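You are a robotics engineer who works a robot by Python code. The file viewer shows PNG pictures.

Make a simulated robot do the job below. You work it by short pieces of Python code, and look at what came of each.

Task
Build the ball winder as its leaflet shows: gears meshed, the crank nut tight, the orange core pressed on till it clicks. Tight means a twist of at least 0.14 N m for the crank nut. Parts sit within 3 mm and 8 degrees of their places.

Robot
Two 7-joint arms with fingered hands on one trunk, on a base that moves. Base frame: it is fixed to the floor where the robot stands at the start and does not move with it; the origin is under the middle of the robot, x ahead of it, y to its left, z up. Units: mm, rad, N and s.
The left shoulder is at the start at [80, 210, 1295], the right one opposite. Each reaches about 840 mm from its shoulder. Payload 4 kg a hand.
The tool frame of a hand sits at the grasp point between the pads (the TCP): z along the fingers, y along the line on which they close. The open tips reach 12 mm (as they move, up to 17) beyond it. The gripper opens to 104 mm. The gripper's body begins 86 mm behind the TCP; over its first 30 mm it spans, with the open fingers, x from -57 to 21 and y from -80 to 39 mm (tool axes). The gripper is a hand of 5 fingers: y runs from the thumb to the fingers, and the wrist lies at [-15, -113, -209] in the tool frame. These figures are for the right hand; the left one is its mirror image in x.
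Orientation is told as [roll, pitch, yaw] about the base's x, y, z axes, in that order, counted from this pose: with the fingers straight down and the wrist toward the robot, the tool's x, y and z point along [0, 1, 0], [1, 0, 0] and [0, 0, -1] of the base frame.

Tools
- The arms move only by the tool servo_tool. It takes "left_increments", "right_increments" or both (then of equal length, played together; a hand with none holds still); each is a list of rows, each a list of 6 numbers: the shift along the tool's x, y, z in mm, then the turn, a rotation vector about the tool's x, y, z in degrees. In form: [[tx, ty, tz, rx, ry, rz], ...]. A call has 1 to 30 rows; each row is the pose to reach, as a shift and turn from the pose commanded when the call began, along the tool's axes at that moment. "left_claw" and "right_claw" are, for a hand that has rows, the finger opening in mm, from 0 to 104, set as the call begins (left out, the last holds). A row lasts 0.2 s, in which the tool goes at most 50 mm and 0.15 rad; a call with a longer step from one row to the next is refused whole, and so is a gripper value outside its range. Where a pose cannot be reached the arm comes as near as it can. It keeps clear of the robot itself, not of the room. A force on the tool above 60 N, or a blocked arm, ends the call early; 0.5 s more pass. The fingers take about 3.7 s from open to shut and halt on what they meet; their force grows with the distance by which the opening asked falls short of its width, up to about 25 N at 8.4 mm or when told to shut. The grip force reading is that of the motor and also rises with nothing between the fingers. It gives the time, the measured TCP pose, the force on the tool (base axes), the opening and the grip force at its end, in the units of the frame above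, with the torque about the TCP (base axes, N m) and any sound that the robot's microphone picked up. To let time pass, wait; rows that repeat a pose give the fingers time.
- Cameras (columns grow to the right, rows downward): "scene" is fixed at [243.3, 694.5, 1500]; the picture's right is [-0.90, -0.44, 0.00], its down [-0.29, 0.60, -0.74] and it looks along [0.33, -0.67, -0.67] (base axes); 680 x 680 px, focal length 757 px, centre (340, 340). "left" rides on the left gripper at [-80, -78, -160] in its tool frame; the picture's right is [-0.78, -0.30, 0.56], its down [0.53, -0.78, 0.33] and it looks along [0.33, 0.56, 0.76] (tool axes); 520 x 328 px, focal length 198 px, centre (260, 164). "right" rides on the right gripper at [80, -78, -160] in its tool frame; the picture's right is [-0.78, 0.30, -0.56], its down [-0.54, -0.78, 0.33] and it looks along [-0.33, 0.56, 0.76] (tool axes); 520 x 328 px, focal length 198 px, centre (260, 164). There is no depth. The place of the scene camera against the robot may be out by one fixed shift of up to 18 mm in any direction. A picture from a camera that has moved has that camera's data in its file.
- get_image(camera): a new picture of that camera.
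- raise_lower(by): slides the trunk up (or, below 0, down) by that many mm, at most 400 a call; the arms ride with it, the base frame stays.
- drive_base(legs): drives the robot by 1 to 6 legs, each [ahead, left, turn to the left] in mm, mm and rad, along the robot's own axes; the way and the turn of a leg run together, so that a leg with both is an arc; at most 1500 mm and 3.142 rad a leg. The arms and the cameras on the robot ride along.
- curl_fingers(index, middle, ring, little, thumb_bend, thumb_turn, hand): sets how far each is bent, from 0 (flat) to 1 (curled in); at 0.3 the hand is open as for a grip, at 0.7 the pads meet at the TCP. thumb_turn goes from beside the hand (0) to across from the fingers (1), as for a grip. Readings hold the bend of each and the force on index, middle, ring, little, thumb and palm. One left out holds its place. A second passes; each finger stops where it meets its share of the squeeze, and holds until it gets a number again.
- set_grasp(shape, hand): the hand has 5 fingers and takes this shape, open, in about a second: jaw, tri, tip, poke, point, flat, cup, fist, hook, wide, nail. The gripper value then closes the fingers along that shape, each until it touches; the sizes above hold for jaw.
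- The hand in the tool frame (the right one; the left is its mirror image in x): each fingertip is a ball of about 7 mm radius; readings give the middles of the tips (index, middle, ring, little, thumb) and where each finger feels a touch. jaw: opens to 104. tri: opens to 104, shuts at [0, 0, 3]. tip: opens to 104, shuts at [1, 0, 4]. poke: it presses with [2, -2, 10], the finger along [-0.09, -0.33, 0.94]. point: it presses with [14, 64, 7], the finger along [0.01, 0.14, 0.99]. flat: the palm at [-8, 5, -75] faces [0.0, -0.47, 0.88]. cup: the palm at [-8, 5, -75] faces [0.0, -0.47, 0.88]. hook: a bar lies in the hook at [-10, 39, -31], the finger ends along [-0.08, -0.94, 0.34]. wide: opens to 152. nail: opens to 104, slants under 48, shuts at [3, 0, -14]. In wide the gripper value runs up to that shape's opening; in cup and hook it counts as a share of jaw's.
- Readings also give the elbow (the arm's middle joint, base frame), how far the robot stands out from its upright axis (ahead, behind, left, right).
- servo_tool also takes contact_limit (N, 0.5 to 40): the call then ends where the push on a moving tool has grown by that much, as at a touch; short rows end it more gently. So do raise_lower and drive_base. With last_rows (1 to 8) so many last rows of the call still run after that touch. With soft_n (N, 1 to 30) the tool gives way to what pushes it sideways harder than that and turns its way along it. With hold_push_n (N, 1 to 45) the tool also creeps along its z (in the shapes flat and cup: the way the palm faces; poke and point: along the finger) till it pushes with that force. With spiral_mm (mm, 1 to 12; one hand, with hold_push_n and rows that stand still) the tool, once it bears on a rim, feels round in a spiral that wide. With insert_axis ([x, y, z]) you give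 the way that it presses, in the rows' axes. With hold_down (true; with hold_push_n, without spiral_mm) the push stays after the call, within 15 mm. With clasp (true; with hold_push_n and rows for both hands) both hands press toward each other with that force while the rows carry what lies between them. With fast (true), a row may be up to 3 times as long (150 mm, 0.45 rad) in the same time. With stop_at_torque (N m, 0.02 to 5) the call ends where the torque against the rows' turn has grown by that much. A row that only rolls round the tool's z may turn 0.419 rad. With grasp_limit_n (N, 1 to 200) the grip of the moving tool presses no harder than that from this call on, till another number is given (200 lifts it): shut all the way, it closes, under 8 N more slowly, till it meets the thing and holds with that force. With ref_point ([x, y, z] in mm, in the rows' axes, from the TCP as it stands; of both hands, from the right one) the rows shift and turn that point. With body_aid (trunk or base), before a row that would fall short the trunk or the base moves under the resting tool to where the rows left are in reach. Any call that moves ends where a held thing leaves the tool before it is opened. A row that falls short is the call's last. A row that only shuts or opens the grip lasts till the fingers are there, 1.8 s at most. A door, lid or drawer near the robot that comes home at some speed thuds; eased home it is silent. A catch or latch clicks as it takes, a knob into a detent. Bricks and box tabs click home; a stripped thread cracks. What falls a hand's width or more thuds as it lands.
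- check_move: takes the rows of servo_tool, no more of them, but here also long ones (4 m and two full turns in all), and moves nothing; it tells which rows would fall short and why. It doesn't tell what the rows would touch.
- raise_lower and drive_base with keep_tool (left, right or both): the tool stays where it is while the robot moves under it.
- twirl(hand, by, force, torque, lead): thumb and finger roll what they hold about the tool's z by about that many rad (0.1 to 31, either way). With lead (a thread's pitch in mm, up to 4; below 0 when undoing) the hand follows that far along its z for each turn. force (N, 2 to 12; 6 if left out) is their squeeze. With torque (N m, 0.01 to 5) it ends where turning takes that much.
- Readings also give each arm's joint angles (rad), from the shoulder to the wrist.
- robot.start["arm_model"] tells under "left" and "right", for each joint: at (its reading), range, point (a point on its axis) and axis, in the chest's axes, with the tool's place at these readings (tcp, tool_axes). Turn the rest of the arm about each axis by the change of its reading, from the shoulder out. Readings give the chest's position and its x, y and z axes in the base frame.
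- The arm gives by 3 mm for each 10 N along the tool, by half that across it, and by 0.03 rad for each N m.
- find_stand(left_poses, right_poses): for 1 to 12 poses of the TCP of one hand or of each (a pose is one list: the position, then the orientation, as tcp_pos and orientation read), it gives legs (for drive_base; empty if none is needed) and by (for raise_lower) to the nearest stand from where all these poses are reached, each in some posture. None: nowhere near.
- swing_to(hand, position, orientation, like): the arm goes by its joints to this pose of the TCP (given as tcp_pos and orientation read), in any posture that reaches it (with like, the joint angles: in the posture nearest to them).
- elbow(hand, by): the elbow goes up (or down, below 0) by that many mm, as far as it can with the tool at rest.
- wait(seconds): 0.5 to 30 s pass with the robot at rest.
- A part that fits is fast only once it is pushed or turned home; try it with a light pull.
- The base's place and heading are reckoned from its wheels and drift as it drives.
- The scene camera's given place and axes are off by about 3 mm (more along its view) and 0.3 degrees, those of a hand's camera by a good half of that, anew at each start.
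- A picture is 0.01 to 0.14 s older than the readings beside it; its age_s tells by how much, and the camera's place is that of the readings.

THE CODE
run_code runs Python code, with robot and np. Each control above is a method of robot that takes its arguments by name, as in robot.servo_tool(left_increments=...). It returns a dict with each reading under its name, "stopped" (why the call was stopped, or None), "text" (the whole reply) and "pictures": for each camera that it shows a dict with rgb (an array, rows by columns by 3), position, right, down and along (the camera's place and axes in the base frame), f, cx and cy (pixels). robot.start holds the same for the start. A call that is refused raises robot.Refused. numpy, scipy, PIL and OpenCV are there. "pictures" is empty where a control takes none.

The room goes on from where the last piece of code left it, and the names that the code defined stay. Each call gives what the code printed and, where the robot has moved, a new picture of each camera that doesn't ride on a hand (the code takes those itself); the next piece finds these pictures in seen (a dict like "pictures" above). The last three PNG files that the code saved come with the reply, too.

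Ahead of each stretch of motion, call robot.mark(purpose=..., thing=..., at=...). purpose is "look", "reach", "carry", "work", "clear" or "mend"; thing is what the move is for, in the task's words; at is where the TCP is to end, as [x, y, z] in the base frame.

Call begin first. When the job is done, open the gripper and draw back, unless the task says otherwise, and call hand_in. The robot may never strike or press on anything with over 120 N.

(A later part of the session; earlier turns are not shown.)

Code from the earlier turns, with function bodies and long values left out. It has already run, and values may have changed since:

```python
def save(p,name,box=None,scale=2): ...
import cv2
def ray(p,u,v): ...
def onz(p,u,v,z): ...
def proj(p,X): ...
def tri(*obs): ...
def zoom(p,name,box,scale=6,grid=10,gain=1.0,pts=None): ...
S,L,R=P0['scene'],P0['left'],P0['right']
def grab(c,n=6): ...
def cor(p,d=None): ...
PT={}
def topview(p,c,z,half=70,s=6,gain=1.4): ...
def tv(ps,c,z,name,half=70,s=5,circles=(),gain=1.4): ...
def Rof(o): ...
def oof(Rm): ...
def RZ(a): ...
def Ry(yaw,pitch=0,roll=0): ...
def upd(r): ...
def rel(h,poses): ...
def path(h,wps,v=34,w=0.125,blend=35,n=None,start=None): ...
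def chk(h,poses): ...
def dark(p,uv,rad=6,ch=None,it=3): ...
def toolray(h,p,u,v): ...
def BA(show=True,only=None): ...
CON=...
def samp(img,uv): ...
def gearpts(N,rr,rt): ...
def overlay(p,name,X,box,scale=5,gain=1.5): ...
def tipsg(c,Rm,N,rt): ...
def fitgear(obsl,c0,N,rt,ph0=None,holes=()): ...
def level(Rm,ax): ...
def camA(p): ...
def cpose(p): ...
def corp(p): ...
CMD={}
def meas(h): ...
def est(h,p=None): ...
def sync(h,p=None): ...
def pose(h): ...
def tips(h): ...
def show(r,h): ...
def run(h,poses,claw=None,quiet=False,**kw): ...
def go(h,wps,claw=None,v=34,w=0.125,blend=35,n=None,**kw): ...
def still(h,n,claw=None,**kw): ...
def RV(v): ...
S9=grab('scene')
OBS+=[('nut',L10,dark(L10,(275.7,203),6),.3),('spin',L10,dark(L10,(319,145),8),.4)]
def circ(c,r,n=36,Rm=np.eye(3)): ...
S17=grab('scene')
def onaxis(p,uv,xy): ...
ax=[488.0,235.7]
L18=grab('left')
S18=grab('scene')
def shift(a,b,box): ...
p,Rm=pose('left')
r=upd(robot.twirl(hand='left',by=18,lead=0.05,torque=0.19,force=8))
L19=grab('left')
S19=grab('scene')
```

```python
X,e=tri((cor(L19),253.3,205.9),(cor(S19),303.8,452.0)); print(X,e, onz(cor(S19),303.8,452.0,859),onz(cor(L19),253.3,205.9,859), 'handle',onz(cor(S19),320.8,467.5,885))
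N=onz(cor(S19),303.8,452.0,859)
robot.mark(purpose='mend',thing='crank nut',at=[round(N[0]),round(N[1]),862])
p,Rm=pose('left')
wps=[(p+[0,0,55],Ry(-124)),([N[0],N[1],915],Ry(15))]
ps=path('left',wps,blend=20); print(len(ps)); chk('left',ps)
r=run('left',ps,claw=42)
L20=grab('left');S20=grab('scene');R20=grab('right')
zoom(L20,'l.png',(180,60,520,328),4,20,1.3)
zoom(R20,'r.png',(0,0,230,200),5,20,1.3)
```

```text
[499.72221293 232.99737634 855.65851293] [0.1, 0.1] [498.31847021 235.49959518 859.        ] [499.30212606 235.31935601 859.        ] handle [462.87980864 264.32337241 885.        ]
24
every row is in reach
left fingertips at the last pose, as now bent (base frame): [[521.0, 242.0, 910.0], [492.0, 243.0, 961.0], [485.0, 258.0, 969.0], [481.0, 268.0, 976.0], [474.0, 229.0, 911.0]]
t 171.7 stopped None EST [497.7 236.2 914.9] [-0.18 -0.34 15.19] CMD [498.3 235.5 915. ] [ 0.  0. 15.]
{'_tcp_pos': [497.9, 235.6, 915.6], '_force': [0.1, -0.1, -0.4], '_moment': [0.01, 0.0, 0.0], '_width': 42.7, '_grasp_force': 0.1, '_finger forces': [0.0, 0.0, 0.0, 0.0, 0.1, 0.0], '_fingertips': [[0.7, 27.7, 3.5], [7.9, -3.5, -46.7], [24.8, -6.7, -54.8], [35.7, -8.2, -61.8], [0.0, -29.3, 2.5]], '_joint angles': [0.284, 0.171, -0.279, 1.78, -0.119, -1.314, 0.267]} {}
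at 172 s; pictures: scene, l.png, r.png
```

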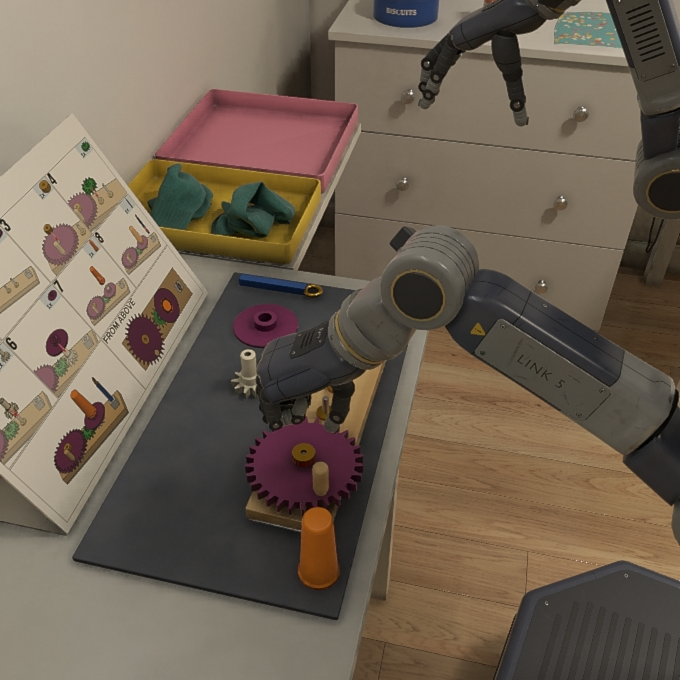

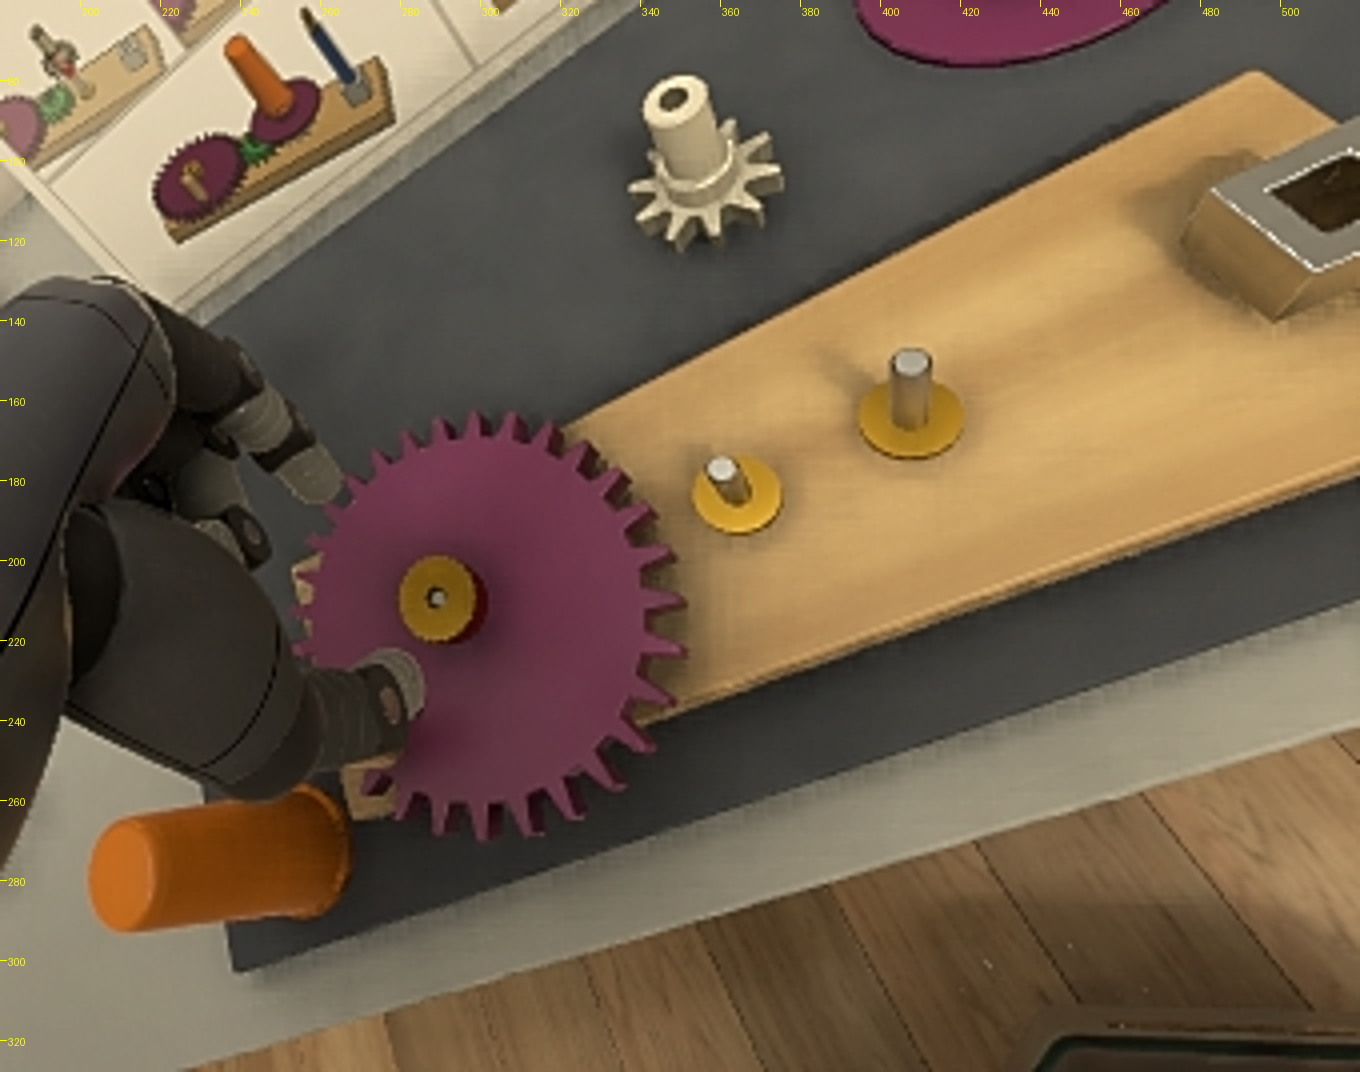

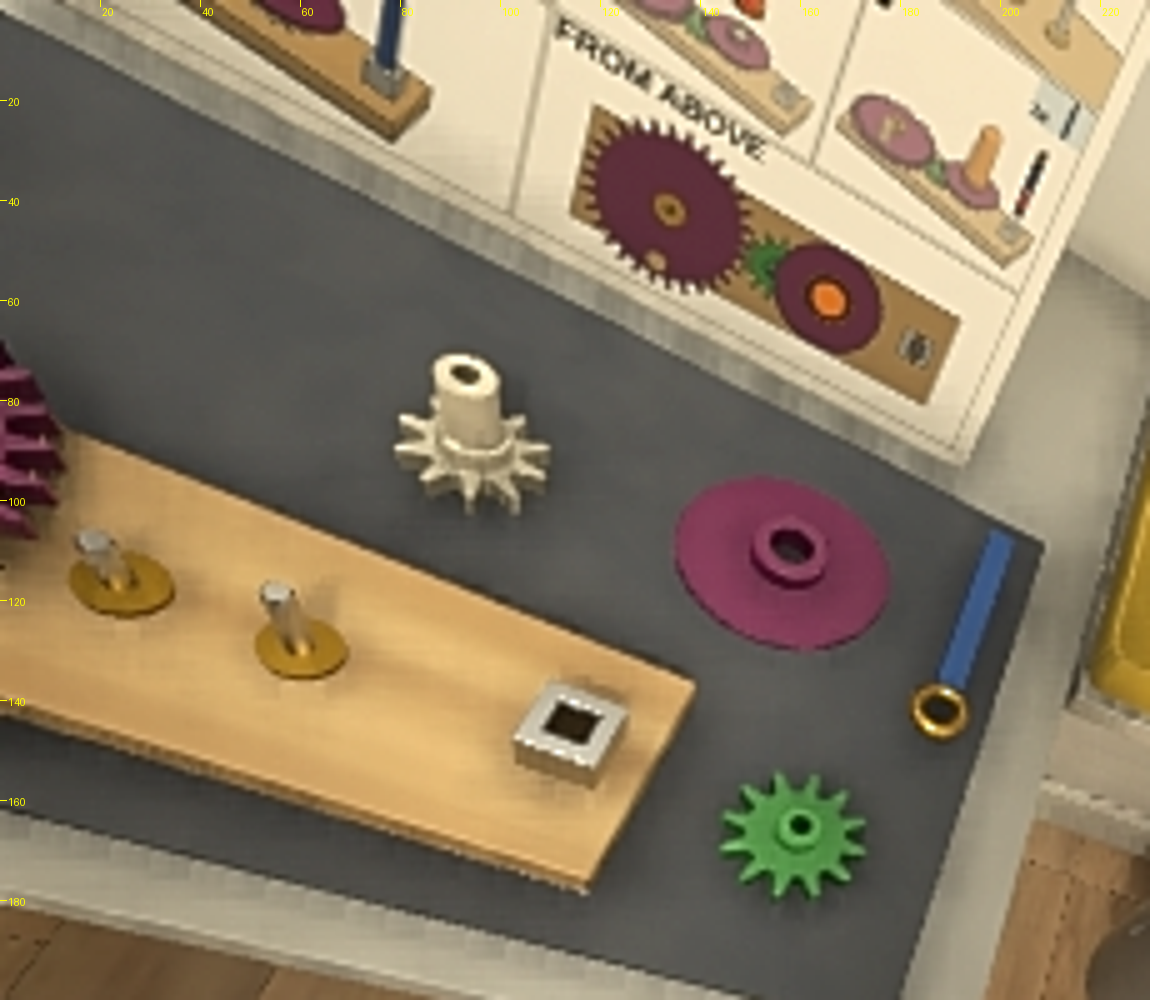

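```python
lz=lambda x,y:(180+x/4,60+y/4); rz=lambda x,y:(x/5,y/5)
OBS+=[('nutB',L20,lz(437,598),.3),('nutB',S20,(303.8,452.0),.3),
('pin2B',L20,lz(721,468),.4),('pin2B',R20,rz(95,540),.4),('w2B',L20,lz(737,494),.4),('w2B',R20,rz(122,583),.4),
('pin3B',L20,lz(910.5,361),.4),('pin3B',R20,rz(277,593),.4),('w3B',L20,lz(912,417),.4),('w3B',R20,rz(301,647),.4),
('spinB',L20,dark(L20,lz(674,100),7),.4),('spinB',R20,dark(R20,rz(465,373),5),.4),('spinB',S20,dark(S20,(248,353.5),5),.3)]
for a in ('pin2','pin3','w2','w3','spin'): CON.append(lambda X,a=a:(X[a][2]-X[a+'B'][2])/.2)
CON+=[lambda X:(X['w2B'][:2]-X['pin2B'][:2])/.2,lambda X:(X['w3B'][:2]-X['pin3B'][:2])/.2,
 lambda X:(np.linalg.norm(X['nutB'][:2]-X['w2B'][:2])-np.linalg.norm(X['w1'][:2]-X['w2'][:2]))/.2,
 lambda X:(np.linalg.norm(X['w3B'][:2]-X['w2B'][:2])-np.linalg.norm(X['w3'][:2]-X['w2'][:2]))/.2]
BA(only=['nutB','pin2B','pin3B','w2B','w3B','spinB','stud','w1','w2','nut','big'])
zoom(S20,'s.png',(275,430,335,490),14,10,1.6)
zoom(L20,'l.png',(270,190,310,230),20,10,1.6)
```

```text
cost 50.82558699346957
scene [ 9.34  5.22  9.75  0.09  0.08 -0.05]
left [-0.03 -0.86  0.77 -0.01  0.02  0.2 ]
right [-0.69 -1.52 -0.2   0.01  0.06  0.1 ]
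big [604.6 323.3 817.9] [('s', [0.0, 0.0]), ('l', [0.3, 0.0]), ('l', [0.2, 0.0]), ('l', [-0.3, -0.0]), ('l', [0.1, -0.1])]
nut [653.  199.5 819.9] [('s', [0.1, -0.2]), ('l', [0.1, -0.0]), ('r', [0.3, 0.1]), ('l', [-0.2, -0.0]), ('l', [-0.0, 0.1])]
nutB [497.8 235.7 860.3] [('l', [-0.1, -0.2]), ('s', [0.2, 0.1])]
pin2B [513.8 152.6 858.5] [('l', [0.2, 0.1]), ('r', [-0.2, -0.1])]
pin3B [522.2 108.4 870.6] [('l', [0.4, 0.1]), ('r', [-0.2, -0.3])]
spinB [631.6 132.4 862.9] [('l', [0.5, 1.9]), ('r', [-0.3, 1.5]), ('s', [-1.4, -0.4])]
stud [487.7 235.8 857.9] [('s', [-0.2, 0.0]), ('l', [-0.2, 0.0]), ('l', [0.4, -0.1]), ('l', [-0.1, -0.3])]
w1 [487.7 235.8 833.7] [('s', [-0.1, -0.1]), ('l', [0.2, 0.1])]
w2 [506.4 153.3 833.8] [('s', [-0.1, 0.1]), ('l', [-0.1, 0.2]), ('r', [0.2, 0.0]), ('l', [0.1, 0.0])]
w2B [513.7 152.6 833.7] [('l', [0.0, -0.1]), ('r', [0.2, -0.2])]
w3B [522.1 108.3 833.7] [('l', [-0.3, -0.0]), ('r', [0.2, 0.0])]
at 172 s; pictures: s.png, l.png
```

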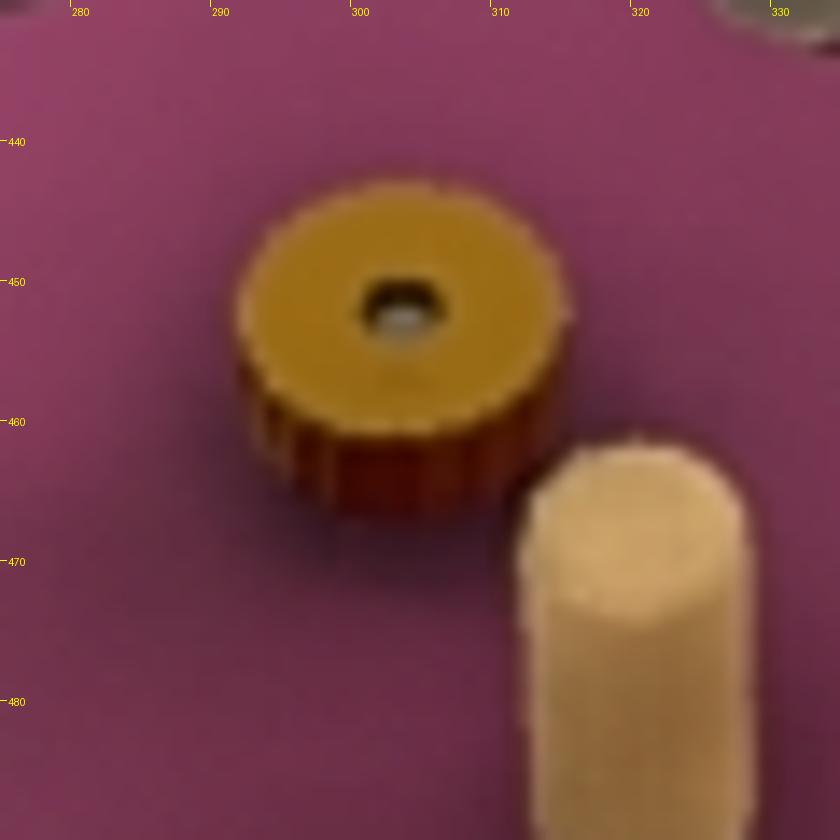

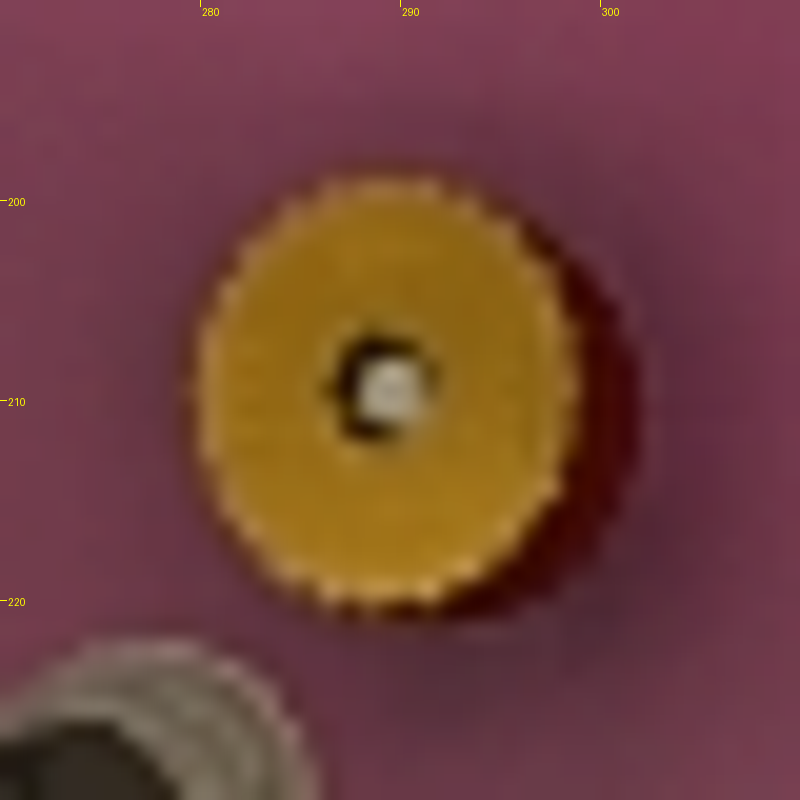

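```python
OBS[:]=[o for o in OBS if o[0]!='spinB']
zoom(S20,'s2.png',(225,340,275,400),12,10,1.2)
OBS+=[('spinB',L20,lz(674,100),.4),('spinB',R20,rz(465,373),.4)]
BA(only=['nutB','pin2B','pin3B','w2B','spinB'])
r=upd(robot.set_grasp(shape='tri',hand='left')); sync('left'); show(r,'left')
N=PT['nutB'];Rm=Ry(15)
r=run('left',[([N[0],N[1],z],Rm) for z in np.linspace(914,903,10)],claw=40)
```

```text
cost 27.229486487066193
scene [ 7.5   6.22 10.57  0.12  0.19 -0.12]
left [ 0.11 -0.71  0.9   0.    0.06  0.11]
right [-0.08 -1.32  0.05  0.02  0.09  0.1 ]
nutB [498.1 235.9 859.6] [('l', [0.0, 0.0]), ('s', [-0.0, -0.0])]
pin2B [514.8 152.6 857.3] [('l', [0.2, 0.0]), ('r', [-0.2, -0.0])]
pin3B [523.3 108.2 869.4] [('l', [0.3, 0.2]), ('r', [-0.1, -0.3])]
spinB [630.9 131.9 860.9] [('l', [-0.0, -0.2]), ('r', [-0.1, 0.1])]
w2B [514.8 152.6 832.5] [('l', [-0.0, -0.1]), ('r', [0.2, -0.1])]
t 172.6 stopped None EST [497.6 236.1 914.8] [-0.12 -0.31 15.09] CMD [497.6 236.1 914.7] [-0.12 -0.3  15.09]
{'_tcp_pos': [497.8, 235.5, 915.5], '_force': [0.7, -0.7, 0.0], '_moment': [0.02, 0.02, 0.0], '_width': 96.5, '_grasp_force': 0.0, '_finger forces': [0.1, 0.0, 0.0, 0.0, 0.1, 0.1], '_fingertips': [[-7.9, 57.6, 2.9], [9.1, 54.8, 5.0], [24.8, -6.7, -54.8], [35.7, -8.2, -61.8], [-0.9, -58.9, 2.4]], '_joint angles': [0.286, 0.171, -0.279, 1.78, -0.117, -1.314, 0.265]} {}
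t 175.1 stopped None EST [499.5 235.7 902.8] [ 0.37 -0.11 15.19] CMD [498.1 235.9 903. ] [ 0.  0. 15.]
{'_tcp_pos': [499.3, 237.1, 903.2], '_force': [-0.5, 0.7, -0.2], '_moment': [-0.03, -0.02, 0.01], '_width': 40.7, '_grasp_force': 0.1, '_finger forces': [0.0, 0.0, 0.1, 0.1, 0.1, 0.0], '_fingertips': [[-8.5, 27.4, 4.3], [8.5, 26.6, 3.5], [24.8, -6.7, -54.8], [36.9, -7.6, -60.6], [0.0, -27.9, 2.7]], '_joint angles': [0.283, 0.161, -0.281, 1.751, -0.131, -1.281, 0.271]} {}
at 175 s; pictures: scene, s2.png
```

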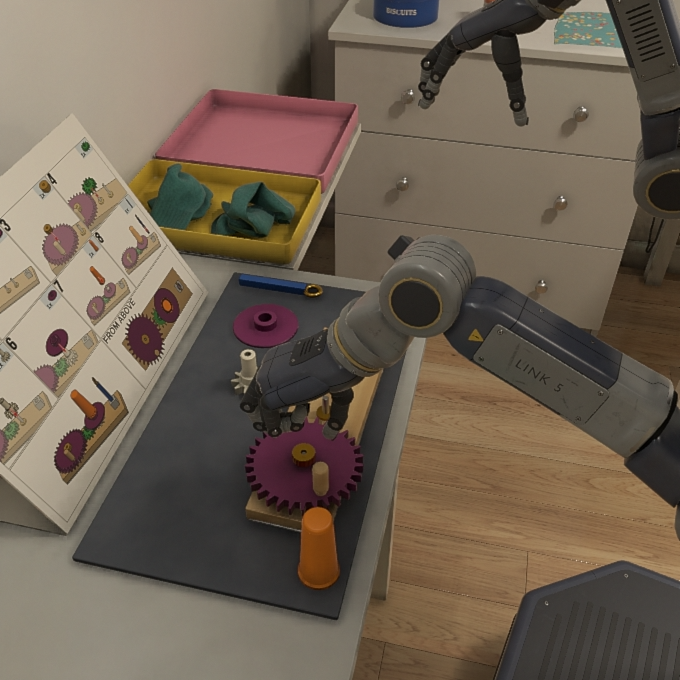

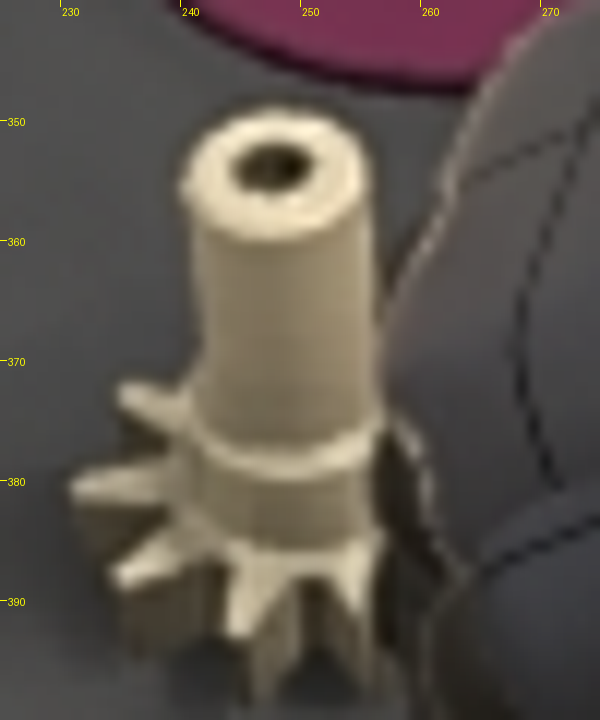

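```python
OBS.append(('spinB',S20,(225+272/12,340+167/12),.3))
sync('left'); t=N-Rm@[0,1.0,0]
r=go('left',[([t[0],t[1],861],Rm)],v=12)
L21=grab('left'); X=onz(cor(L21),*dark(L21,proj(cor(L21),N),6),N[2]); p,Rc=cpose(L21); print(X,Rc.T@(X-p),Rc.T@(N-p))
zoom(L21,'l.png',(235,170,300,235),12,10,1.8,pts=proj(cor(L21),circ(N,12.5)))
```

```text
t 176.6 stopped None EST [496.5 234.5 860.5] [-0.11  0.08 14.7 ] CMD [497.2 235.6 861. ] [ 0.  0. 15.]
{'_tcp_pos': [496.7, 234.5, 861.1], '_force': [0.0, 0.1, -0.7], '_moment': [-0.01, -0.01, -0.02], '_width': 41.3, '_grasp_force': 0.0, '_finger forces': [0.1, 0.1, 0.1, 0.1, 0.1, 0.0], '_fingertips': [[-8.5, 27.4, 4.3], [8.5, 26.6, 3.5], [24.8, -6.7, -54.8], [36.9, -7.6, -60.6], [0.0, -27.9, 2.7]], '_joint angles': [0.288, 0.103, -0.274, 1.66, -0.131, -1.133, 0.267]} {}
[499.02896977 235.55560663 859.57877332] [0.4098138  2.81645895 0.74560942] [0.94720567 2.03460938 0.7452861 ]
at 177 s; pictures: scene, l.png
```

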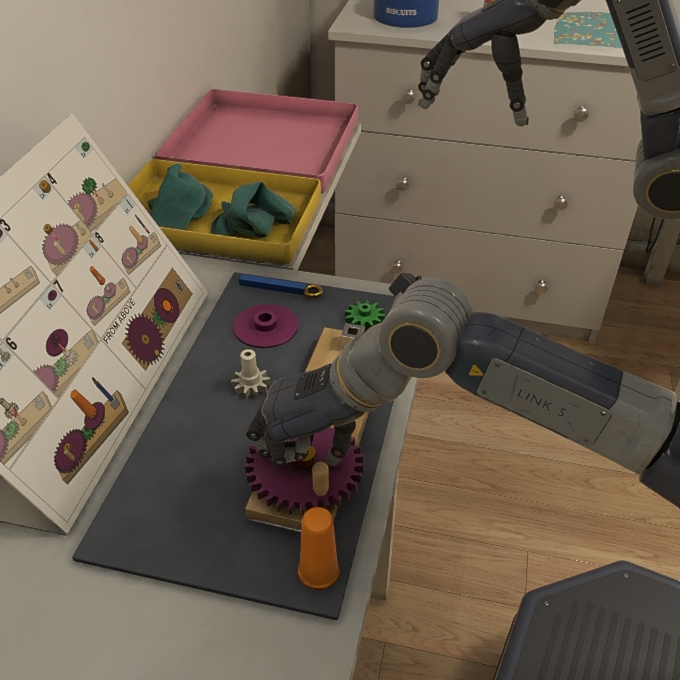

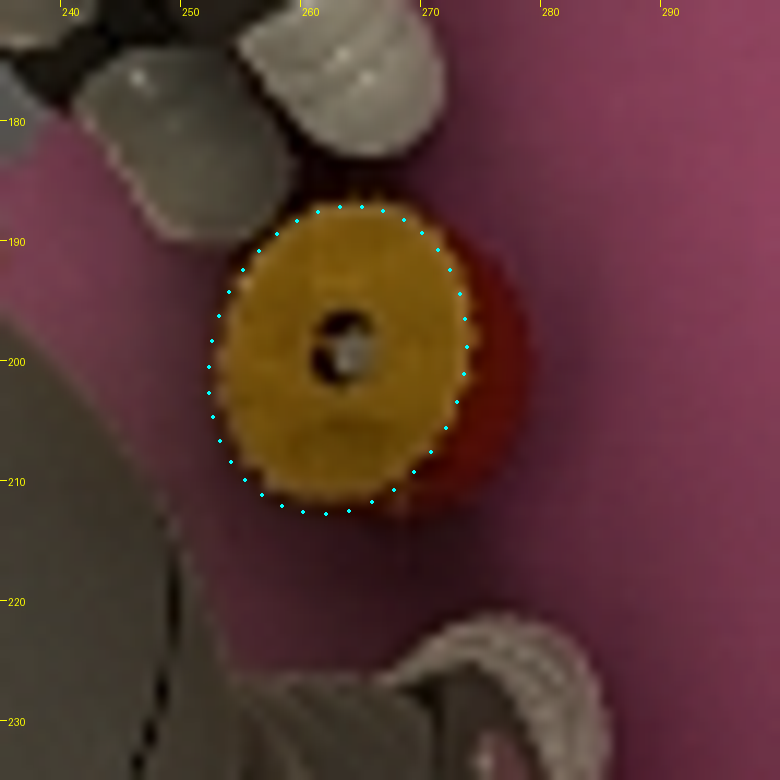

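```python
p,Rm=pose('left'); q=p+Rm@[0.4,1.2,0]
r=run('left',[(q,Rm)]*5,claw=0,grasp_limit_n=20)
L22=grab('left');S22=grab('scene')
robot.mark(purpose='work',thing='crank nut',at=q.round().tolist())
def turnabout(h,c_tool,angs):
    p,Rm=pose(h);c=p+Rm@c_tool
    return [(c+RZ(a)@(p-c),RZ(a)@Rm) for a in angs]
r=run('left',turnabout('left',[0,1.2,0],-np.arange(1,21)*1.0),stop_at_torque=0.16)
L23=grab('left');S23=grab('scene')
zoom(L22,'l.png',(235,170,300,235),10,10,1.8);zoom(L23,'l2.png',(235,170,300,235),10,10,1.8)
print(shift(S22,S23,(240,505,275,530)))
```

```text
t 178.1 stopped None EST [497.  234.8 861.1] [-9.00e-02  1.00e-02  1.47e+01] CMD [498.2 236.3 861. ] [ 0.  0. 15.]
{'_tcp_pos': [497.5, 234.7, 860.7], '_force': [0.7, 0.6, 0.0], '_mean force': [0.56, -0.07, 0.12], '_moment': [0.01, -0.03, -0.05], '_width': 20.1, '_grasp_force': 14.4, '_finger forces': [4.0, 4.3, 0.0, 0.0, 6.9, 0.0], '_fingertips': [[-8.9, 17.0, 4.0], [7.8, 16.8, 3.9], [25.0, -6.8, -57.5], [35.9, -8.2, -63.5], [-0.3, -14.4, 1.9]], '_touch': [[-6.4, 13.1, 4.3], [6.2, 12.8, 3.7], None, None, [-1.5, -9.8, 2.9]], '_joint angles': [0.288, 0.106, -0.274, 1.658, -0.131, -1.134, 0.267]} {}
t 183.0 stopped stopped in row 17 (left hand): the torque grew by the amount asked; the commanded pose is now the measured one EST [497.1 236.3 860. ] [-0.3   0.4  -0.99] CMD [497.1 236.3 860. ] [-0.3   0.4  -0.99]
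{'_tcp_pos': [498.2, 236.7, 860.0], '_force': [-0.3, 0.2, -0.1], '_moment': [0.0, -0.04, 0.18], '_width': 17.4, '_grasp_force': 20.1, '_finger forces': [9.5, 12.6, 0.0, 0.0, 18.8, 0.0], '_fingertips': [[-9.4, 16.6, 3.5], [9.6, 14.9, 2.1], [24.4, -4.0, -65.3], [36.9, -5.6, -70.7], [-1.0, -14.8, 1.4]], '_touch': [[-6.7, 12.0, 3.6], [6.9, 12.0, 3.7], None, None, [-0.7, -10.7, 1.9]], '_joint angles': [0.36, 0.124, -0.237, 1.642, 0.124, -1.127, -0.145]} {}
(array([-0.08,  0.02], dtype=float32), 0.996)
at 183 s; pictures: scene, l.png, l2.png
```

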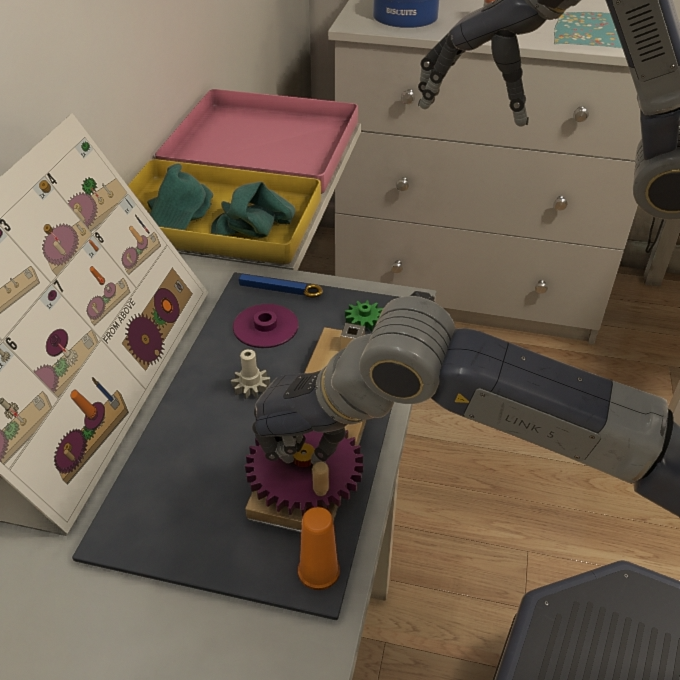

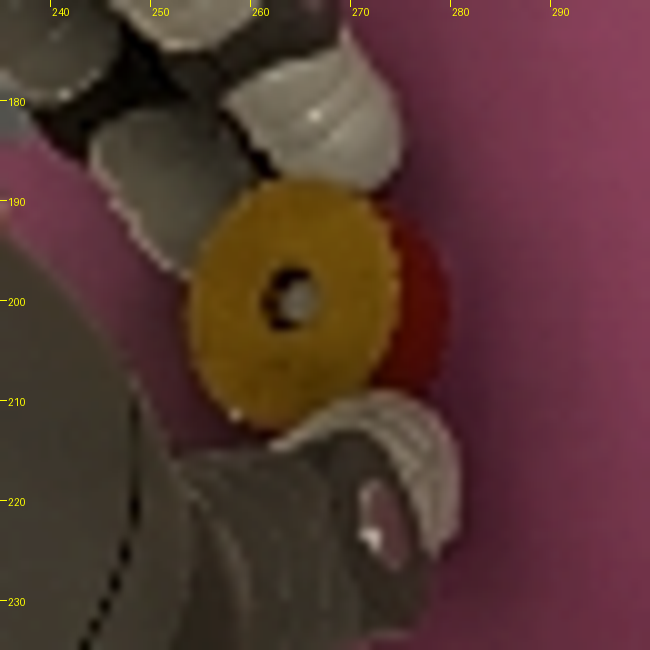

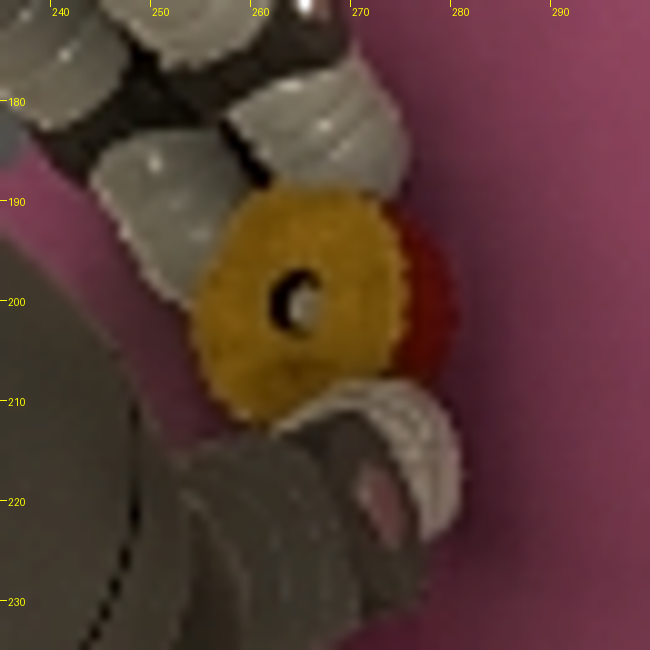

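```python
for i in range(3):
    r=upd(robot.wait(seconds=0.5)); print(r['left_moment'],r.get('left_mean force'),[ (k,v) for k,v in r.items() if 'sound' in k or 'mean' in k and 'force' not in k])
```

```text
[-0.01, -0.03, 0.17] [-0.01, 0.21, 0.07] []
[0.02, -0.01, 0.16] [0.21, 0.5, 0.31] []
[0.0, 0.01, 0.18] [0.23, 0.14, 0.16] []
at 184 s; pictures: scene
```

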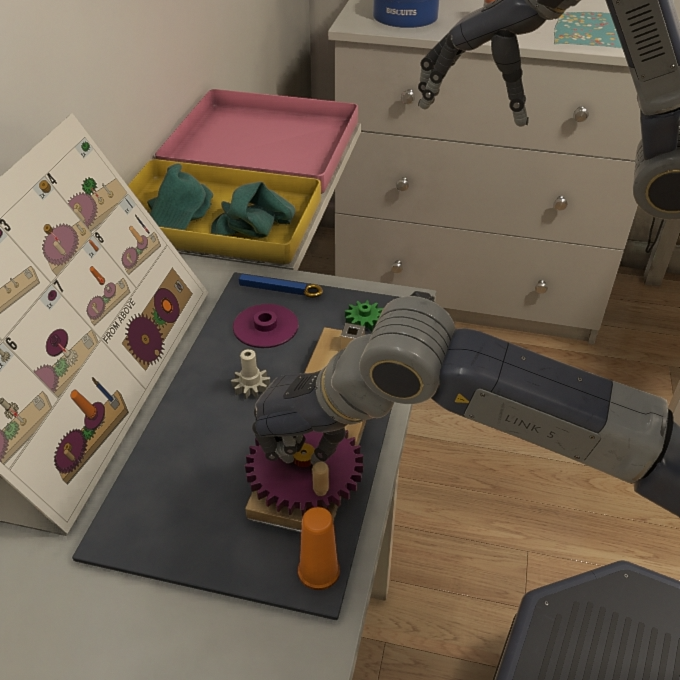

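```python
def run2(pl,pr,cl=None,cr=None,**kw):
    n=max(len(pl),len(pr)); pl=pl+[pl[-1]]*(n-len(pl)); pr=pr+[pr[-1]]*(n-len(pr))
    a=dict(left_increments=rel('left',pl),right_increments=rel('right',pr))
    if cl is not None: a['left_claw']=cl
    if cr is not None: a['right_claw']=cr
    r=upd(robot.servo_tool(**a,**kw))
    if r['stopped']: sync('left');sync('right')
    else: CMD['left']=(np.array(pl[-1][0],float),pl[-1][1]);CMD['right']=(np.array(pr[-1][0],float),pr[-1][1])
    show(r,'left');show(r,'right');return r
def phase(p,c,z,N,r0,r1,fn,angs=None):
    a=np.radians(np.arange(0,360,0.5) if angs is None else angs); rr=np.linspace(r0,r1,6)
    X=np.stack([c[0]+rr[:,None]*np.cos(a),c[1]+rr[:,None]*np.sin(a),np.full((6,len(a)),z)],-1)
    g=fn(p['rgb'].astype(float)); s=samp(g,proj(cor(p),X.reshape(-1,3))).reshape(6,-1).mean(0); s=s-s.mean()
    F=(s*np.exp(1j*N*a)).mean(); return round(np.degrees(np.angle(F))/N%(360/N),2),round(2*abs(F)/(s.std()*2**.5),2)
G=onz(cor(R20),*dark(R20,(160.2,165),3.5),PT['green'][2]); gph=phase(R20,G,817,12,21,26,lambda a:a[...,1]); print(G,gph)
robot.mark(purpose='clear',thing='crank nut',at=[497,236,915])
p,Rm=pose('left')
r=run('left',[(p,Rm)]*2+[(p+[0,0,z],Rm) for z in (2,8,20,36,50)],claw=40,grasp_limit_n=200)
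robot.mark(purpose='reach',thing='green gear',at=[round(G[0]),round(G[1]),821])
r=upd(robot.set_grasp(shape='tip',hand='right')); sync('right'); sync('left')
yawG=(gph[0]+15+15)%30-15; print(yawG)
p,Rm=pose('left')
pl=path('left',[(p+[-8,12,45],Ry(-8)),([432,329,960],Ry(-25))],n=12)
pr=path('right',[([G[0],G[1],900],Ry(yawG)),([G[0],G[1],850],Ry(yawG))],n=12)
r=run2(pl,pr,cl=50,cr=68)
L24=grab('left');S24=grab('scene');R24=grab('right')
zoom(L24,'l.png',(200,20,520,300),4,20,1.3);zoom(R24,'r.png',(20,20,340,300),4,20,1.3)
```

```text
[556.74075272 -50.62375104 826.87489788] (np.float64(16.29), np.float64(0.93))
t 187.2 stopped None EST [496.8 237.1 910.8] [-0.39  0.34 -1.17] CMD [497.1 236.3 910. ] [-0.3   0.4  -0.99]
{'_tcp_pos': [497.8, 236.5, 911.8], '_force': [-0.6, 0.0, 0.7], '_moment': [0.02, -0.01, 0.04], '_width': 41.2, '_grasp_force': 0.0, '_finger forces': [0.0, 0.0, 0.0, 0.0, 0.1, 0.0], '_fingertips': [[-9.7, 27.4, 3.9], [9.6, 26.5, 4.6], [25.3, -7.4, -56.0], [37.0, -7.0, -62.3], [0.3, -27.9, 2.8]], '_joint angles': [0.354, 0.183, -0.232, 1.758, 0.131, -1.3, -0.124]} {}
1.2899999999999991
t 191.7 stopped None EST [432.  329.1 960.7] [  0.14  -0.19 -25.08] CMD [432. 329. 960.] [  0.   0. -25.]
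{'_tcp_pos': [432.2, 330.4, 960.2], '_force': [0.0, 0.2, -0.2], '_moment': [-0.01, -0.01, 0.01], '_width': 49.3, '_grasp_force': 0.1, '_finger forces': [0.0, 0.1, 0.0, 0.0, 0.1, 0.0], '_fingertips': [[-9.1, 31.8, 4.3], [8.4, 32.4, 3.4], [25.3, -7.4, -56.0], [37.0, -7.0, -62.3], [0.0, -33.5, 2.8]], '_joint angles': [0.663, 0.274, -0.051, 1.829, 0.571, -1.71, -0.853]} {}
t 191.7 stopped None EST [555.  -51.  851.5] [ 0.07 -0.02  1.06] CMD [556.7 -50.6 850. ] [0.   0.   1.29]
{'_tcp_pos': [556.0, -50.3, 850.8], '_force': [-0.2, -0.4, 1.0], '_moment': [0.03, 0.02, -0.04], '_width': 70.3, '_grasp_force': 0.0, '_finger forces': [0.0, 0.1, 0.0, 0.1, 0.0, 0.1], '_fingertips': [[-0.1, 40.6, 3.6], [-9.5, -2.8, -47.3], [-25.1, -7.0, -55.0], [-36.5, -7.8, -62.4], [0.1, -42.6, 1.9]], '_joint angles': [-0.133, 0.391, -0.346, 1.302, -0.168, -1.093, 0.506]} {}
at 192 s; pictures: scene, l.png, r.png
```

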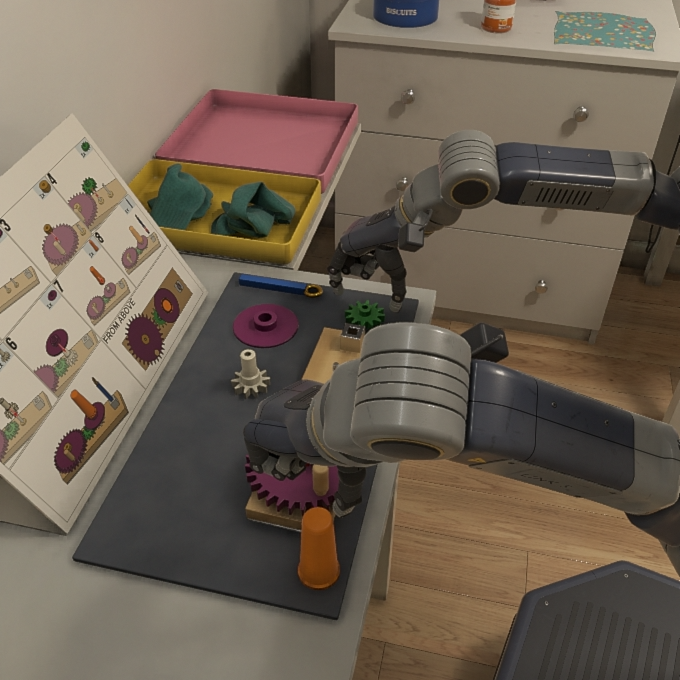

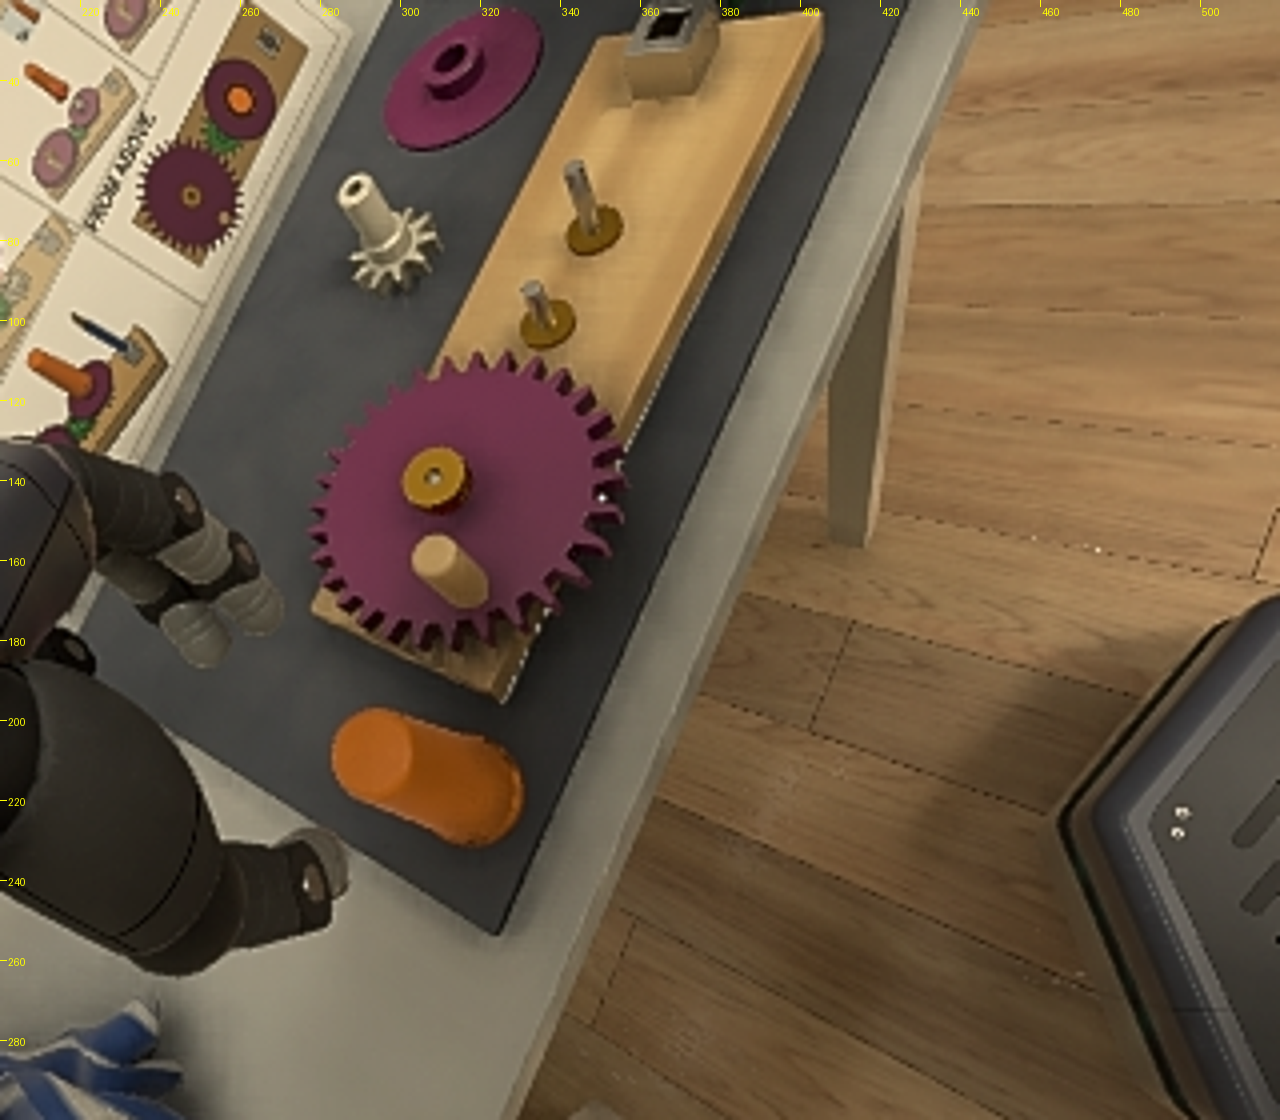

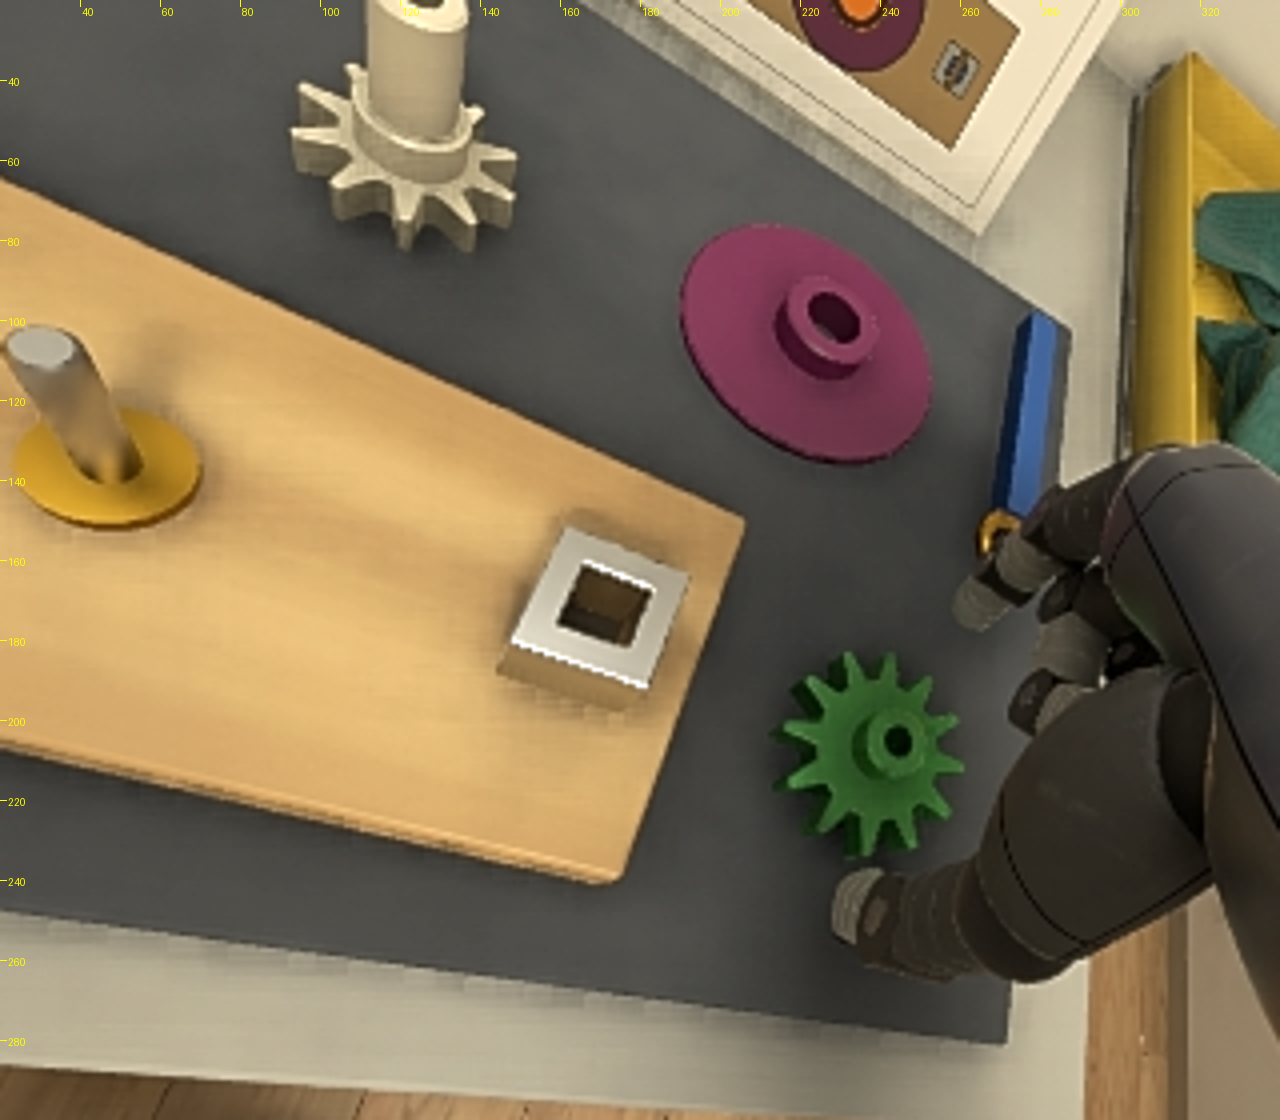

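```python
lz=lambda x,y:(200+x/4,20+y/4); rz=lambda x,y:(20+x/4,20+y/4)
def diag(a,b,c,d):
    h=lambda p:np.r_[p,1.]; x=np.cross(np.cross(h(a),h(c)),np.cross(h(b),h(d))); return x[:2]/x[2]
sk=diag(rz(568,526),rz(690,574),rz(647,689),rz(511,640))
OBS+=[('nutB',L24,lz(434,477),.3),('pin2B',L24,lz(531,287),.5),('w2B',L24,lz(547,321),.5),('pin3B',L24,lz(574,166),.5),('w3B',L24,lz(594,228),.5),
('spinB',L24,lz(355,188),.4),('discB',L24,lz(453,60),.4),('sockB',L24,lz(666,24),.4),
('pin3B',R24,rz(41,348),.8),('w3B',R24,rz(107,467),.8),('sockB',R24,sk,.4),('discB',R24,rz(833,317),.4),('greenB',R24,dark(R24,rz(898,741),6),.3),
('greenB',R20,dark(R20,(160.2,165),3.5),.3),('greenB',S24,dark(S24,(365,307),4.5),.3),('discB',S24,dark(S24,(265,317),9),.4),('discB',R20,(791/5,544/5),.4),('sockB',R20,(572/5,724/5),.4),
('core',L24,lz(372,754),.5),('core',L20,(180+122/4,60+874/4),.6),('core',S24,(317.5,519.5),.8)]
BA(only=['nutB','pin2B','pin3B','w2B','w3B','spinB','discB','sockB','greenB','core'])
G=PT['greenB']; print('green',phase(R24,G,G[2]-10,12,21,26,lambda a:a[...,1]-a[...,0]))
lc=np.degrees(np.arctan2(*(PT['w2B']-PT['nutB'])[[1,0]])); print('line',lc,lc%12)
for q in (L20,L24,S20): print(phase(q,PT['nutB'],PT['w2B'][2]+12,30,57,62,lambda a:a[...,0]-a[...,1]*1.3 if 0 else np.clip(a[...,0]+a[...,2]-2*a[...,1],0,None)))
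tv([L20,L24],PT['nutB'],PT['w2B'][2]+12,'a.png',100,3.5,(55,64))
```

```text
cost 35.817044982164575
scene [ 7.44  6.98 10.79  0.21  0.19 -0.13]
left [-0.14 -0.84  0.28  0.   -0.02  0.11]
right [-1.14 -2.9   0.35 -0.06  0.08  0.08]
core [434.3 326.7 895.7] [('l', [0.2, -0.0]), ('l', [-0.2, -0.2]), ('s', [0.1, 0.1])]
discB [671.   24.2 822.8] [('l', [-0.6, -0.1]), ('r', [-0.1, 0.0]), ('s', [0.0, -0.0]), ('r', [0.0, 0.4])]
greenB [555.9 -49.7 828.6] [('r', [-0.1, -0.0]), ('r', [0.0, 0.1]), ('s', [-0.1, -0.1])]
nutB [498.1 235.8 860.4] [('l', [-0.0, -0.1]), ('s', [0.0, 0.1]), ('l', [0.1, -0.1])]
pin2B [514.5 152.5 858.4] [('l', [0.3, 0.0]), ('r', [-0.2, -0.0]), ('l', [-0.1, -0.0])]
pin3B [522.8 108.2 870.6] [('l', [0.4, 0.3]), ('r', [-0.1, -0.1]), ('l', [-0.3, -0.1]), ('r', [-0.2, -0.3])]
sockB [538.   29.7 854.3] [('l', [0.3, 0.0]), ('r', [-0.1, -0.0]), ('r', [0.2, -0.2])]
spinB [630.2 131.8 862.1] [('l', [0.1, -0.1]), ('r', [-0.1, 0.0]), ('s', [0.1, -0.1]), ('l', [-0.3, 0.2])]
w2B [514.5 152.5 834. ] [('l', [0.0, -0.2]), ('r', [0.1, -0.1]), ('l', [0.1, 0.4])]
w3B [522.7 108.2 834. ] [('l', [-0.3, 0.1]), ('r', [0.1, 0.1]), ('l', [0.0, 0.2]), ('r', [0.7, -0.4])]
green (np.float64(16.2), np.float64(0.88))
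line -78.89750224053968 5.10249775946032
(np.float64(8.5), np.float64(0.79))
(np.float64(8.04), np.float64(0.86))
(np.float64(8.26), np.float64(0.59))
at 192 s; pictures: a.png
```

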